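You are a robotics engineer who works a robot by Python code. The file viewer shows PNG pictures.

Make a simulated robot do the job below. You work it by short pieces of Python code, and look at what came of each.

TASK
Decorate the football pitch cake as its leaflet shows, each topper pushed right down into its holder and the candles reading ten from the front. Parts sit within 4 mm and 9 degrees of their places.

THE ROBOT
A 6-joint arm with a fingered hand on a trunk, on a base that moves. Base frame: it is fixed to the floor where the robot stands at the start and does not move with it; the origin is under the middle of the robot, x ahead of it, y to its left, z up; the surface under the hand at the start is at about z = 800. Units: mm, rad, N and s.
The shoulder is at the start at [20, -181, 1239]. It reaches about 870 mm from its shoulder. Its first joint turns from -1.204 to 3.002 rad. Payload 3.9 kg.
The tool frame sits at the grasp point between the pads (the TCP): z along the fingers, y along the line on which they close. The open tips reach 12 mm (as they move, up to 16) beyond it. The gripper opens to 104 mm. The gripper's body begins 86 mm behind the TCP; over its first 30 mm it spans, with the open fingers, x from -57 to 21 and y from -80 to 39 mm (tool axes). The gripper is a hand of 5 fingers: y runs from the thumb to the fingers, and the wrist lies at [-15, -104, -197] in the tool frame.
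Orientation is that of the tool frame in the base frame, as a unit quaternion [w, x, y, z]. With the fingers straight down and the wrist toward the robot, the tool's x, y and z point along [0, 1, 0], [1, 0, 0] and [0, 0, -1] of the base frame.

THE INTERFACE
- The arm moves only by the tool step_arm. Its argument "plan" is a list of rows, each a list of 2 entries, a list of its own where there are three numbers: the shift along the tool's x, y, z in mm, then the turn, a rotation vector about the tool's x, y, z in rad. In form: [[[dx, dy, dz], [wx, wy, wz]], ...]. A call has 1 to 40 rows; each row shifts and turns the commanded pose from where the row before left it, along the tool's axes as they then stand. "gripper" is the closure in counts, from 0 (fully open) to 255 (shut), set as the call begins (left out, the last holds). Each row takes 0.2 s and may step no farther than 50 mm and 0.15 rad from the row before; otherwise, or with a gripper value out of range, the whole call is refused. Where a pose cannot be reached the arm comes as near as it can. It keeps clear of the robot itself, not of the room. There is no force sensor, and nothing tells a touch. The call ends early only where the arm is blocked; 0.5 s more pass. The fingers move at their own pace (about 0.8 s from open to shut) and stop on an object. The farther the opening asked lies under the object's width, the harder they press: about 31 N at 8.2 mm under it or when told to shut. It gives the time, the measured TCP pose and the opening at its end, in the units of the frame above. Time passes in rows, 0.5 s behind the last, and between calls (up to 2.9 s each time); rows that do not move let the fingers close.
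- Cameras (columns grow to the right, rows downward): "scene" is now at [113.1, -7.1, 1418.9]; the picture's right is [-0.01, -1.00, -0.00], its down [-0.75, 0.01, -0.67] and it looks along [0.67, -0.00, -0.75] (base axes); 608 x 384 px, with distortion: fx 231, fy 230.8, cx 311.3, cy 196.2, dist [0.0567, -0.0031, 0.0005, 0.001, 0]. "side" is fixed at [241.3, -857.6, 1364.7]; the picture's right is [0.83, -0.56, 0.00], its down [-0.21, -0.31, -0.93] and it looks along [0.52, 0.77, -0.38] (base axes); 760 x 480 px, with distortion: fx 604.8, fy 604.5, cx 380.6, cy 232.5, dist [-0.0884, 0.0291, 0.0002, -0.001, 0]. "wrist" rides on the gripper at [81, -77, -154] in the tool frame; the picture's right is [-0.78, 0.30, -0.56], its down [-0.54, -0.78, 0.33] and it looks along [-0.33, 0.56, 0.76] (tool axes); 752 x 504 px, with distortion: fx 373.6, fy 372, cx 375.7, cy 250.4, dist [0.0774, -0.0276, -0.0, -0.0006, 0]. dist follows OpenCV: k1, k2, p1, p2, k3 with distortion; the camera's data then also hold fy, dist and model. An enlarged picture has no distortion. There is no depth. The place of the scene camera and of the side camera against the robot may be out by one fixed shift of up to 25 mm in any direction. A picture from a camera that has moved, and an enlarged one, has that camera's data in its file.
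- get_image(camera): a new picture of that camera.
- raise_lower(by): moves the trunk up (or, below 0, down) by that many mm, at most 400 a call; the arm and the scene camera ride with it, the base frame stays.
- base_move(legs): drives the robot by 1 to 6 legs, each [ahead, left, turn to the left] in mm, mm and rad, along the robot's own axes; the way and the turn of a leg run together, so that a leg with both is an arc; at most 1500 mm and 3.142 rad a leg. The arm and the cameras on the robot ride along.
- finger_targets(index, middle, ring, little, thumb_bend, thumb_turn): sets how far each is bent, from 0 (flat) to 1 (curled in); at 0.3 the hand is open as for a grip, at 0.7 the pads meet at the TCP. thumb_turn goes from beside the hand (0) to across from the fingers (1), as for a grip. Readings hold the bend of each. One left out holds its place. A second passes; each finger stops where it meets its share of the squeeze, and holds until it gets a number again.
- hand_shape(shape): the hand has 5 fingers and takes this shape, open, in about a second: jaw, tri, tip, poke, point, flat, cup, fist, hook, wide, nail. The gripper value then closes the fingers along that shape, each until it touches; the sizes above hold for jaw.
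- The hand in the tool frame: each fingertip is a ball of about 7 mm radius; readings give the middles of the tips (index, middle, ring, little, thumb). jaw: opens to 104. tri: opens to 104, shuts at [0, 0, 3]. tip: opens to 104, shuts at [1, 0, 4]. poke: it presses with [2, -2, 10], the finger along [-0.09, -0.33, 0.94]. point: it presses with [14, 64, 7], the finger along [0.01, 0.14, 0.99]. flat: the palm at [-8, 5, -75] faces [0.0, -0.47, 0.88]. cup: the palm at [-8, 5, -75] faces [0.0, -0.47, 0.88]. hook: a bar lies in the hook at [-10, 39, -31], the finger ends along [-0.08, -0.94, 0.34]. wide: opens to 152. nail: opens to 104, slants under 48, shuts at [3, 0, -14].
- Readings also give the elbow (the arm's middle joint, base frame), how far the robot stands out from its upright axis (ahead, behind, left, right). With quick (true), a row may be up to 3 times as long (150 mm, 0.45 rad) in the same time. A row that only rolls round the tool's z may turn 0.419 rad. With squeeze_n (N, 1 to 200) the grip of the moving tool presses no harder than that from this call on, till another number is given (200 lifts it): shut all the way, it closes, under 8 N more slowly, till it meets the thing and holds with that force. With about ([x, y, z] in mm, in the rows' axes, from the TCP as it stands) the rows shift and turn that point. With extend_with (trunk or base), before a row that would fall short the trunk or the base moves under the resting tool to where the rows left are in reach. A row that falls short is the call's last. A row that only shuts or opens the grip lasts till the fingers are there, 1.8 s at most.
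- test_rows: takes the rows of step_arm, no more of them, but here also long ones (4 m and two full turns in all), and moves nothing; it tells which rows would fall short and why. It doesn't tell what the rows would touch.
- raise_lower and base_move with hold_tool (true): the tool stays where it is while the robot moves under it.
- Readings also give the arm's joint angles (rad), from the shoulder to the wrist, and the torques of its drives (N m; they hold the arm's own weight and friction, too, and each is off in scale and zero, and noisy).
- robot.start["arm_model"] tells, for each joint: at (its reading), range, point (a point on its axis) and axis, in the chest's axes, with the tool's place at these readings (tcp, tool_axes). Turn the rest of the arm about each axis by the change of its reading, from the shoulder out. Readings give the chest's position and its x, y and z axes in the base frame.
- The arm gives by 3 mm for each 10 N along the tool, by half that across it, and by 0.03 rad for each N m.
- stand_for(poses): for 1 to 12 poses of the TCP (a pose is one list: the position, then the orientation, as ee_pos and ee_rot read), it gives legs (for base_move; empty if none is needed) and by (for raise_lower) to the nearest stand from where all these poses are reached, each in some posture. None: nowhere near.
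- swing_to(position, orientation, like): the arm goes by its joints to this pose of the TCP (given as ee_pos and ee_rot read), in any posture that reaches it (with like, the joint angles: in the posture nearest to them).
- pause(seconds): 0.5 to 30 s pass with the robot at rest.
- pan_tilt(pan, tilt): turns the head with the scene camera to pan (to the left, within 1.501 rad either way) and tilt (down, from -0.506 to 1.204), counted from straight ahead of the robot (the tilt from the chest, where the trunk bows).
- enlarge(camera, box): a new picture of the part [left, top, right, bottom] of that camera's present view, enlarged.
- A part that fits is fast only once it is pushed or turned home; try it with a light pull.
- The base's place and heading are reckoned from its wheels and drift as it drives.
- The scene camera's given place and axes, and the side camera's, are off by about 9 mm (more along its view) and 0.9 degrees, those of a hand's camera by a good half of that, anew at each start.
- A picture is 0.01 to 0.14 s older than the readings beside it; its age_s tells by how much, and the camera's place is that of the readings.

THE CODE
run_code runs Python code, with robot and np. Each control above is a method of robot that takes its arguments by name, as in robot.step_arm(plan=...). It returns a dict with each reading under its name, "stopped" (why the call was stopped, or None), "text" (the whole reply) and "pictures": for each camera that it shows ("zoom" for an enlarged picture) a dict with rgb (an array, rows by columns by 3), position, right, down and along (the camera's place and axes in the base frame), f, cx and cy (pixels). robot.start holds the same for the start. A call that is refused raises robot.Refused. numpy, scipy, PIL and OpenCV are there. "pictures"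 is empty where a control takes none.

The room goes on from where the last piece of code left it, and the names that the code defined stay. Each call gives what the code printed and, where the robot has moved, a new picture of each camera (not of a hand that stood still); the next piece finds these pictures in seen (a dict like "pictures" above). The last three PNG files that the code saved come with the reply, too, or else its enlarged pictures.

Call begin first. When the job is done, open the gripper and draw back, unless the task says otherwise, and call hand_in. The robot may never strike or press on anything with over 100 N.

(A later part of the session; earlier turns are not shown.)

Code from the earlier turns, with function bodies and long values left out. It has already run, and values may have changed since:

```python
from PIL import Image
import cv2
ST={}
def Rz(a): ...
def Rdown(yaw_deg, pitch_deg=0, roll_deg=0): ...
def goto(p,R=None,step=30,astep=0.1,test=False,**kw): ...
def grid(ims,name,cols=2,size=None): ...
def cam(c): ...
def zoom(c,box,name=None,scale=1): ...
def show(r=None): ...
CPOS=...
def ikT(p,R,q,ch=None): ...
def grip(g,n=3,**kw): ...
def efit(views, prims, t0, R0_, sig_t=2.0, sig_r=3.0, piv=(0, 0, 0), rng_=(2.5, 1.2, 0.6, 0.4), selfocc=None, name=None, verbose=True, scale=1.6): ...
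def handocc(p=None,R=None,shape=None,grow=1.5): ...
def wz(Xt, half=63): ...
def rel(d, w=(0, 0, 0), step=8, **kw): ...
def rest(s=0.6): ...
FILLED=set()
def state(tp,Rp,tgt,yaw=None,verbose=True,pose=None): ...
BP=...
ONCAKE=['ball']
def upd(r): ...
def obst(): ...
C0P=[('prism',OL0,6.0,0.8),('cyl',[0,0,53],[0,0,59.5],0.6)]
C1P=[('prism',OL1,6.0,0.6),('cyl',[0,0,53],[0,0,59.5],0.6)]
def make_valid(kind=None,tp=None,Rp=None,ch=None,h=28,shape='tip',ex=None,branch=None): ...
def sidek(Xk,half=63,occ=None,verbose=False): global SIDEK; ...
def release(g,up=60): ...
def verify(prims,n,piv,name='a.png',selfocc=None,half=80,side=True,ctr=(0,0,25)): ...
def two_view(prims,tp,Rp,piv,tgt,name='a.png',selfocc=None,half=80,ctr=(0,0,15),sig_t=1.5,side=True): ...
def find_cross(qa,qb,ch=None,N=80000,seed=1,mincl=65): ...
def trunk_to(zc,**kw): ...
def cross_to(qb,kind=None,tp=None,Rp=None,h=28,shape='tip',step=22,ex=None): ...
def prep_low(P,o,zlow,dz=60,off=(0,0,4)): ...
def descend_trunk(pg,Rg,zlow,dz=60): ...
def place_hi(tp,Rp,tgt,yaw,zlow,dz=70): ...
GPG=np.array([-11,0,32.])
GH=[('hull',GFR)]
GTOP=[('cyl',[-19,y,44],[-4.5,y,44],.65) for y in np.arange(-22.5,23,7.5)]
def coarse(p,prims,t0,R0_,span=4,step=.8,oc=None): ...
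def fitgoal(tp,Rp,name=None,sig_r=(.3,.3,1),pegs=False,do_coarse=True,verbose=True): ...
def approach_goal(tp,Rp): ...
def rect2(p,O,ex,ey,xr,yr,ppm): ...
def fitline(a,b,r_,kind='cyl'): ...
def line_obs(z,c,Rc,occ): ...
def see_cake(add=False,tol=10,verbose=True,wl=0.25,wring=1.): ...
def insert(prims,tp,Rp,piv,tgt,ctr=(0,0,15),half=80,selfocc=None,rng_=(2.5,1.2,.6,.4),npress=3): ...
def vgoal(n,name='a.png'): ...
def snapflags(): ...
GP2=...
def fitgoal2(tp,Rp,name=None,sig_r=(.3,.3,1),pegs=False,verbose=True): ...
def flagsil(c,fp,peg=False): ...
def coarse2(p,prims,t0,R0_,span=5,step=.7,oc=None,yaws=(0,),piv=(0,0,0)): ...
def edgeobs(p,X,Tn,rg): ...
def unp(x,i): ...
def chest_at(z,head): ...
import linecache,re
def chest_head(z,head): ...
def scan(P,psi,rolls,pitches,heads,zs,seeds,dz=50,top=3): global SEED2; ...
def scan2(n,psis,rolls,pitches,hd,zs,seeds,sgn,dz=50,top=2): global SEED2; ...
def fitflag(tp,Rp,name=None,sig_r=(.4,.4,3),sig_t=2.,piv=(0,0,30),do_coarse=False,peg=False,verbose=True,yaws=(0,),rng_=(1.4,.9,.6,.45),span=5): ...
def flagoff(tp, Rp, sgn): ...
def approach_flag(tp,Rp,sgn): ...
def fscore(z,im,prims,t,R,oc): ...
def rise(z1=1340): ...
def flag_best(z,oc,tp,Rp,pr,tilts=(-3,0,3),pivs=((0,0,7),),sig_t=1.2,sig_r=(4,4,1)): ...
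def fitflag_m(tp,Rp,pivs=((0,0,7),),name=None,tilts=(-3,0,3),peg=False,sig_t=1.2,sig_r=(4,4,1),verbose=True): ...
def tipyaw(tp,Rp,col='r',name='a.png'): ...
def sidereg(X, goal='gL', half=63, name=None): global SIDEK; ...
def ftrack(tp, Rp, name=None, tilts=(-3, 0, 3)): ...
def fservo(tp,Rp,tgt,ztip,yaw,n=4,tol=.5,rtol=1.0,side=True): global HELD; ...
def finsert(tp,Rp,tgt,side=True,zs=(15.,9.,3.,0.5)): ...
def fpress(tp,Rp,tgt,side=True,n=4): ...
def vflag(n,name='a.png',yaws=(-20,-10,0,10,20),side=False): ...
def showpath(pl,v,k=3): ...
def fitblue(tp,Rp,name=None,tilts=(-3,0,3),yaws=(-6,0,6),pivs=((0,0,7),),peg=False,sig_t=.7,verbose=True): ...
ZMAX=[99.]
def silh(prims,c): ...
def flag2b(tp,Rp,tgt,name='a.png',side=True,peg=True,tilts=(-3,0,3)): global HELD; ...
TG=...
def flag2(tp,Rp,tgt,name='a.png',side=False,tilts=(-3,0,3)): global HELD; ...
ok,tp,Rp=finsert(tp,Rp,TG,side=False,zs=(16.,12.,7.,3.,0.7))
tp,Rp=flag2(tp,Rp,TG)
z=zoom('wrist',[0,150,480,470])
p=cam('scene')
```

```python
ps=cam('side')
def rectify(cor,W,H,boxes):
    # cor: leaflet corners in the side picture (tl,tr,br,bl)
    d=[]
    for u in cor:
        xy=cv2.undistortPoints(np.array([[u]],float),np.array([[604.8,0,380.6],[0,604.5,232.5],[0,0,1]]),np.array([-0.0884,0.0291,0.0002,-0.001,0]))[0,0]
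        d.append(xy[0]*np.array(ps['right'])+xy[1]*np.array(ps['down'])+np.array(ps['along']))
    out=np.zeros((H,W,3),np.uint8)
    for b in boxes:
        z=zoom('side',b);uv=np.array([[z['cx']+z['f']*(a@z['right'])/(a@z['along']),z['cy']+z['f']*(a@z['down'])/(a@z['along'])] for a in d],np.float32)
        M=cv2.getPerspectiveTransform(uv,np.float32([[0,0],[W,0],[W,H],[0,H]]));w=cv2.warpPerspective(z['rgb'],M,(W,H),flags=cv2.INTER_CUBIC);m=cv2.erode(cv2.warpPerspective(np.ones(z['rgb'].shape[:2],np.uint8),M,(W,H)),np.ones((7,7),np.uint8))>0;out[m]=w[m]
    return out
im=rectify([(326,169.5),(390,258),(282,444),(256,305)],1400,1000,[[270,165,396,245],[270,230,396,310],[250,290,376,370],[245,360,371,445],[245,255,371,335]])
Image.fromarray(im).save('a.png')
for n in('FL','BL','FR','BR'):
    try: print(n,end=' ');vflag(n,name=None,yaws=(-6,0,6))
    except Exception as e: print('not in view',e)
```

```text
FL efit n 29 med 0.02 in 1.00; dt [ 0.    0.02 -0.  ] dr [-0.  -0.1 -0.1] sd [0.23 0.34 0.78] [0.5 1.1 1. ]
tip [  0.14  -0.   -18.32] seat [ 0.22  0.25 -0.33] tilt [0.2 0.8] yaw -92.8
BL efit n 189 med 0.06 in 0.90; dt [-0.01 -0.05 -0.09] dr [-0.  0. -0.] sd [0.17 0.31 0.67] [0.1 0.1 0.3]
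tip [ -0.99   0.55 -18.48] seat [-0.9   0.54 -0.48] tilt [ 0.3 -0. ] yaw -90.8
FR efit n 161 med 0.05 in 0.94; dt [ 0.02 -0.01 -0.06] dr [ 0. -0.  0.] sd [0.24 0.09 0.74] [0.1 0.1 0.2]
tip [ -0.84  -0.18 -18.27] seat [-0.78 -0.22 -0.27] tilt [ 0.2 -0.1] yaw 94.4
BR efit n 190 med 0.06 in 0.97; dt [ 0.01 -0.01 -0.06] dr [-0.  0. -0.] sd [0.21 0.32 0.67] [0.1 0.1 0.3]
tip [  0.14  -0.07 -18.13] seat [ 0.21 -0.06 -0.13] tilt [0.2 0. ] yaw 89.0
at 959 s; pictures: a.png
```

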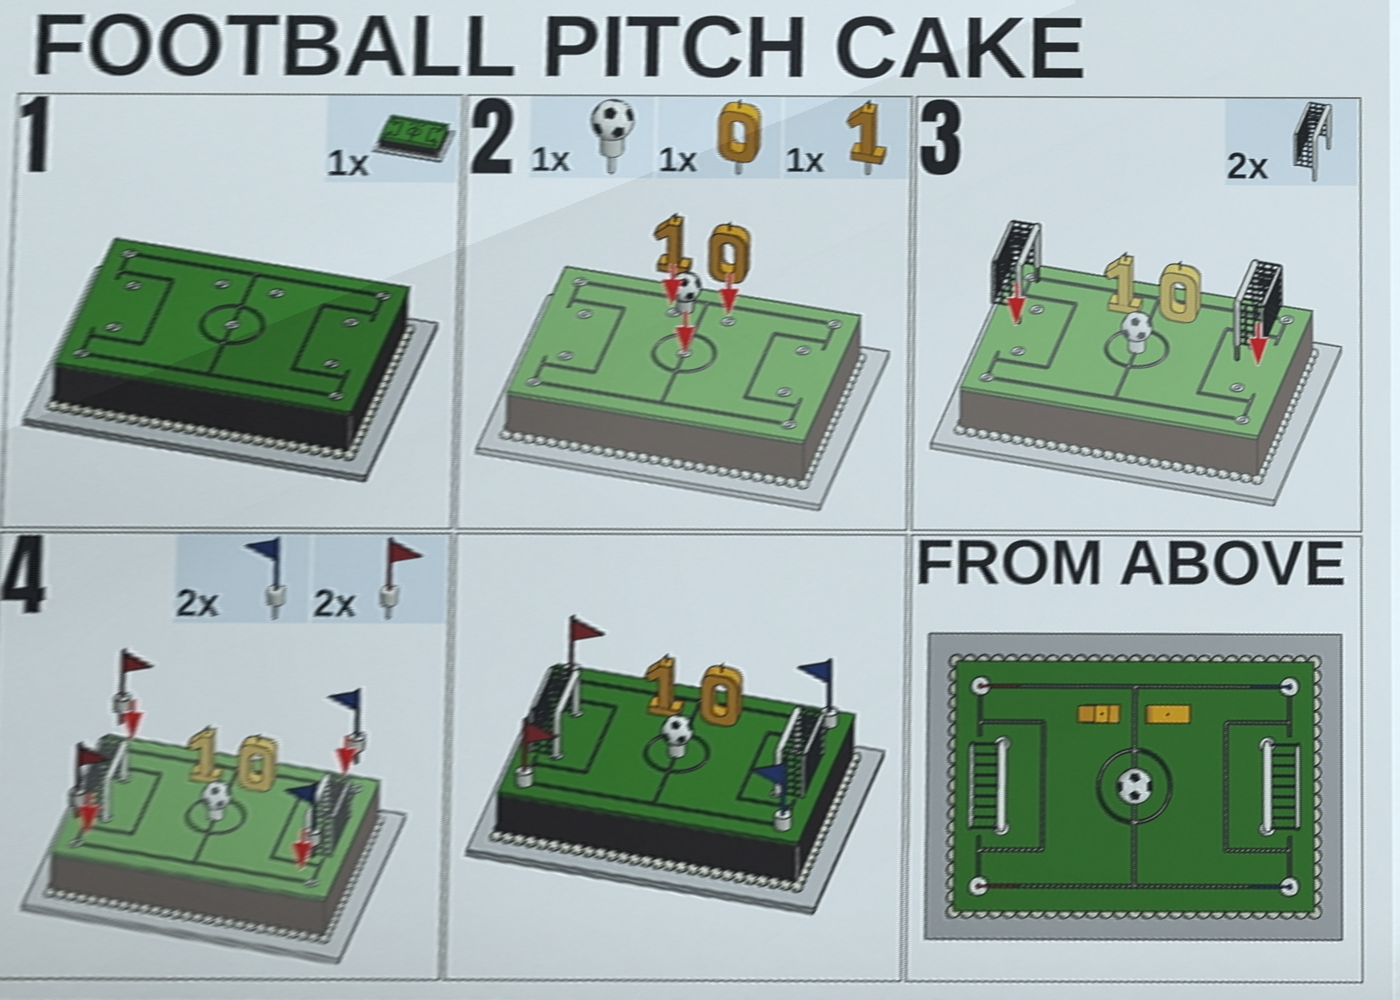

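```python
cands={k:[p_[0] for p_ in v] for k,v in list(globals().items()) if isinstance(v,list) and v and all(isinstance(p_,tuple) and len(p_)>1 and isinstance(p_[0],str) and p_[0] in('prism','sph','cyl','circ','line') for p_ in v)}
print(cands)
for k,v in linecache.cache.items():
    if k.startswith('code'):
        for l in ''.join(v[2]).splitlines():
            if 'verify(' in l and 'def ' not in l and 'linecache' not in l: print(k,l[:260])
```

```text
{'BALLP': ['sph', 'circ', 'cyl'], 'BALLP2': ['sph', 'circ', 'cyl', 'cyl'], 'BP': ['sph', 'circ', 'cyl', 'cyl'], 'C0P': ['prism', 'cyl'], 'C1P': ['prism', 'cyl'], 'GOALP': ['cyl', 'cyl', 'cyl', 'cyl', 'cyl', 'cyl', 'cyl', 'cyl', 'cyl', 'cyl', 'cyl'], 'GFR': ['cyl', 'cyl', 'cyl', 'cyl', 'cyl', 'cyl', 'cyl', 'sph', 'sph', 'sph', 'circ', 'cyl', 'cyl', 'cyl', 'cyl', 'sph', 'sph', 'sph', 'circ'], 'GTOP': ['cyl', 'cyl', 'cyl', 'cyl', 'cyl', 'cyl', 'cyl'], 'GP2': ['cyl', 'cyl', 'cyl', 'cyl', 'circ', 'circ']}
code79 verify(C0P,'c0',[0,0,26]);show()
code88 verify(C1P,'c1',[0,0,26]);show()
at 959 s; pictures: none, as the robot has not moved
```

```python
goto(np.array([660,590,1040.]),Rdown(0,0,-5),12);rest();show()
pt,Rt=see_cake();outs=[]
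for n,pr,piv,ctr,half,sr,rg in(('c1',C1P,[0,0,26],[0,0,26],70,[2,2,6],(2,1.2,.6,.4)),('c0',C0P,[0,0,26],[0,0,26],70,[2,2,6],(2,1.2,.6,.4)),('ball',BP,[0,0,20],[0,0,20],63,[1,1,.1],(2,1.2,.6,.4)),('gR',GP2+GTOP,GPG,[-8,0,20],80,[1,1,2],(1.2,.8,.5)),('gL',GH+GTOP,GPG,[-8,0,20],90,[1,1,2],(1.2,.8,.5))):
    k,x_,y_,a=CPOS[n];t,R=Rt.T@(np.array([x_,y_,-.4])-pt),Rt.T@Rz(np.radians(a));z=wz(t+R@np.array(ctr,float),half)
    print(n,end=' ');t1,R1=efit([(z,handocc())],pr,t,R,sig_t=1.,sig_r=sr,piv=piv,rng_=rg,name='t.png',scale=.65);state(t1,R1,[x_,y_],pose=(pt,Rt));outs.append(np.array(Image.open('t.png')))
grid(outs,'a.png',3)
z=zoom('side',[225,160,351,240]);grid([z['rgb']],'b.png',1)
```

```text
t 961.0 p [ 660.   588.8 1041. ] ypr [ 0.   0.1 -5. ] open 21.6 q [ 0.65 -0.11  0.    1.4  -0.7  -1.73  0.84] cz 1340.3
holders [] lines 458 rms 0.07 tool [-18.63 -64.64 184.15] cake at [678.3 653.5 856.9] drot [-0.05  0.17 -0.02]
c1 efit n 169 med 0.03 in 0.89; dt [-0.09 -0.1  -0.48] dr [ 0.   0.3 -0.1] sd [0.05 0.33 0.65] [0.1 0.2 0.4]
tip [ -0.29  -0.03 -17.92] seat [-0.21 -0.04  0.08] tilt [ 0.3 -0. ] yaw -0.1
c0 efit n 144 med 0.04 in 1.00; dt [ 0.39 -0.54 -1.24] dr [ 0.2  1.2 -0.8] sd [0.07 0.29 0.58] [0.2 0.2 0.4]
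tip [ -1.45   0.67 -17.19] seat [-1.08  0.6   0.81] tilt [ 1.2 -0.2] yaw -0.8
ball efit n 87 med 0.03 in 0.90; dt [-0.67  0.72  0.67] dr [-0.3 -0.3 -0. ] sd [0.06 0.2  0.64] [0.5 0.4 0.1]
tip [  0.89  -0.91 -19.01] seat [ 0.81 -0.82 -1.01] tilt [-0.3  0.3] yaw 0.0
gR efit n 516 med 0.04 in 0.99; dt [ 0.07 -0.38  0.04] dr [-0.   0.2  0.4] sd [0.12 0.11 0.3 ] [0.1 0.1 0.1]
tip [ -0.44  -0.12 -18.48] seat [-0.45 -0.06 -0.48] tilt [-0.   0.2] yaw 90.4
gL efit n 243 med 0.04 in 0.98; dt [0.07 0.01 0.49] dr [0.1 0.2 0.3] sd [0.15 0.15 0.4 ] [0.2 0.2 0.2]
tip [  0.17   0.19 -18.93] seat [ 0.13  0.13 -0.93] tilt [-0.1 -0.2] yaw -89.7
at 961 s; pictures: scene, wrist, side, t.png, a.png, b.png
```

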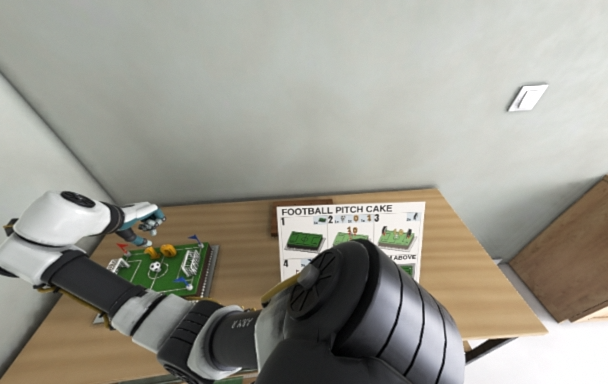

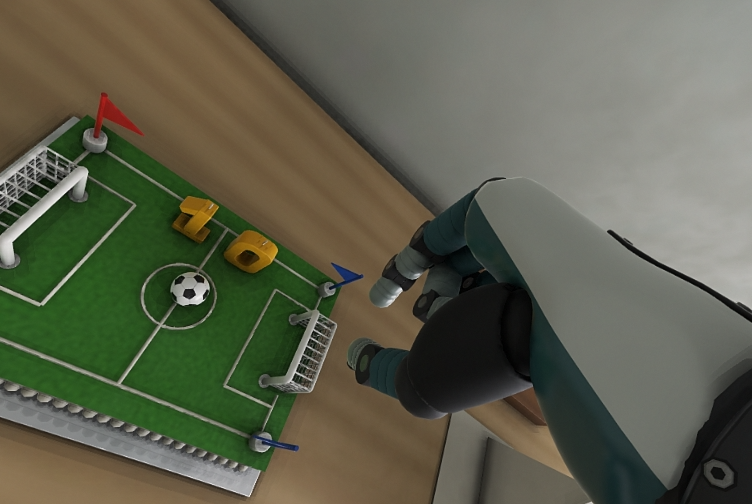

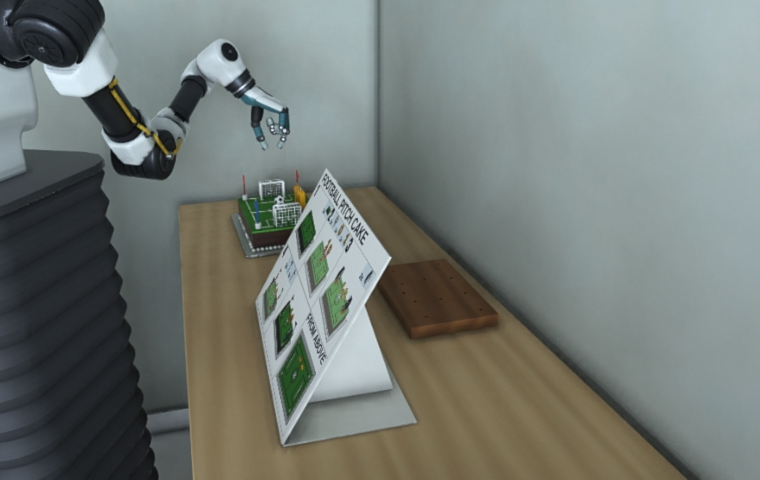

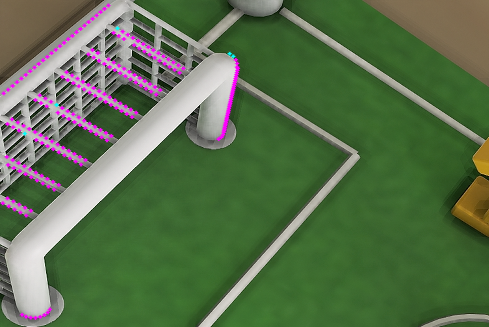

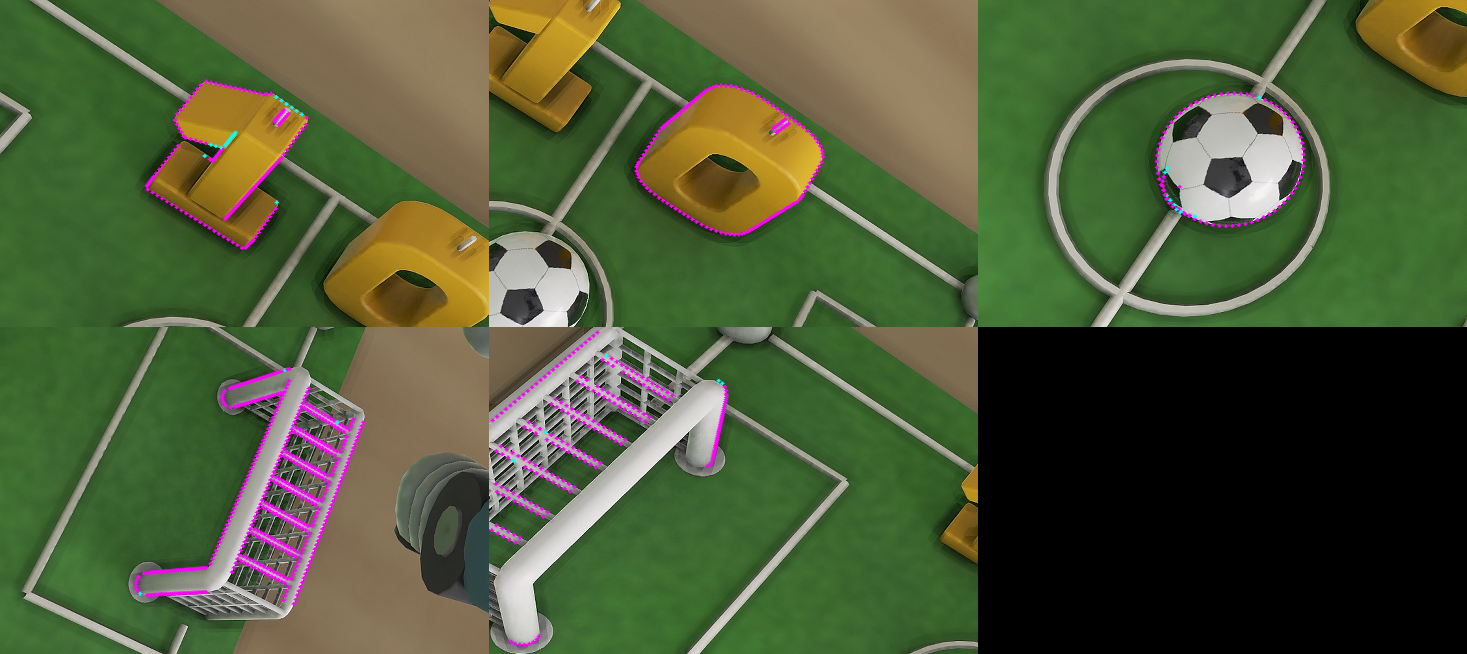

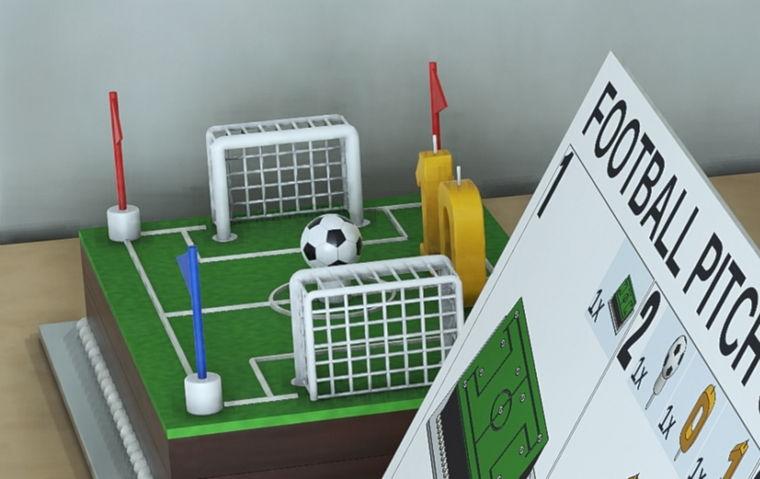

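```python
v=make_valid(h=59,branch=-1);best=None
for P_,o_ in(([600,560,1150],(0,0,0)),([600,580,1180],(0,10,0)),([570,600,1160],(0,10,0)),([560,620,1160],(0,15,0)),([620,600,1200],(0,10,0))):
    q,e=ikT(np.array(P_,float),Rdown(*o_),ST['q']);vv=v(q[None])[0];print(P_,o_,round(e,2),vv.round(2))
    if e<.5 and vv[4]>.1 and (best is None or P_[0]<best[0][0]): best=(P_,o_)
print(best)
goto(ST['p']+[0,0,60],ST['R'],15);grip(0,5,squeeze_n=200)
goto(np.array(best[0],float),Rdown(*best[1]),15);rest(2.);show()
r=upd(robot.pan_tilt(pan=-0.3,tilt=0.7))
z=zoom('side',[225,160,351,240]);grid([z['rgb']],'b.png',1)
```

```text
[600, 560, 1150] (0, 0, 0) 0.0 [236.35 263.63  70.   101.36   0.03   1.  ]
[600, 580, 1180] (0, 10, 0) 0.02 [264.   243.64  70.   103.85   0.08   0.98]
[570, 600, 1160] (0, 10, 0) 13.15 [287.12 226.67  70.   101.97   0.     0.98]
[560, 620, 1160] (0, 15, 0) 47.85 [288.68 215.07  70.   104.93   0.     0.95]
[620, 600, 1200] (0, 10, 0) 0.01 [252.36 223.64  70.   110.66   0.13   0.98]
([620, 600, 1200], (0, 10, 0))
t 968.5 p [ 619.3  598.6 1198.9] ypr [-0.3 10.   0.2] open 103.1 q [ 0.82 -0.28  0.    1.59 -1.   -1.83  0.65] cz 1339.6
at 970 s; pictures: scene, wrist, side, b.png
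```

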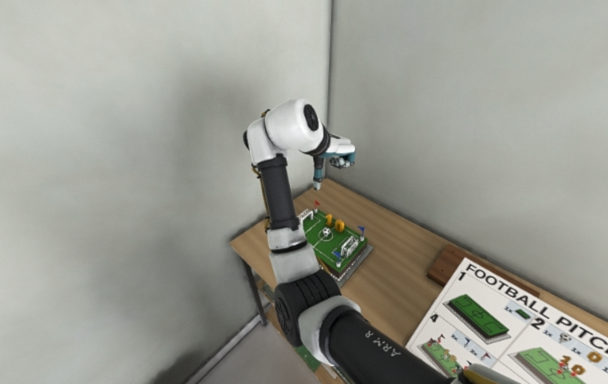

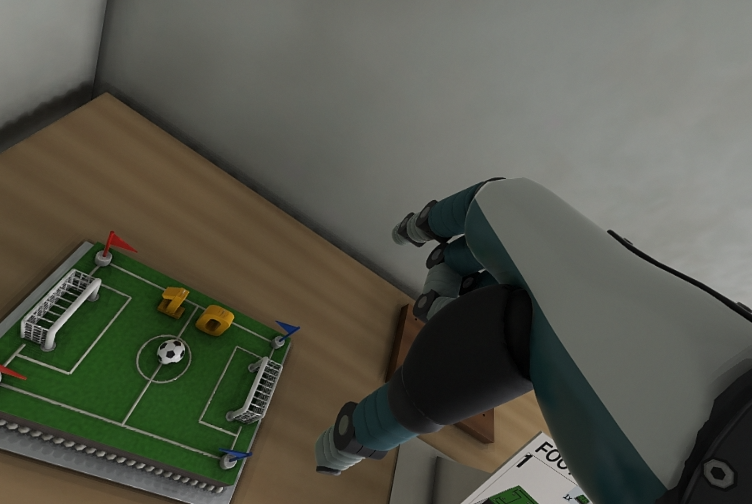

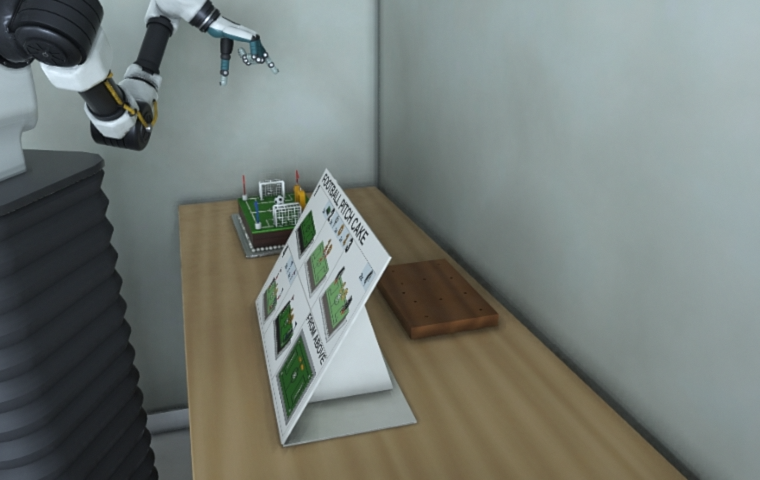

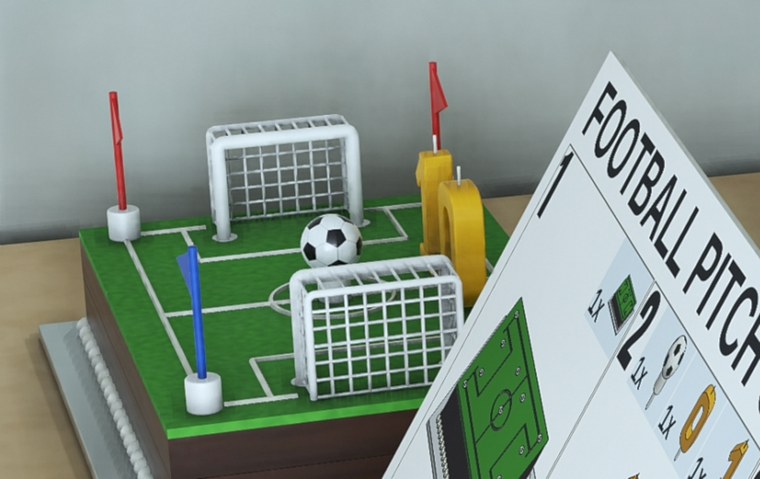

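Request:
hand_in()

```text
Handed in.
```

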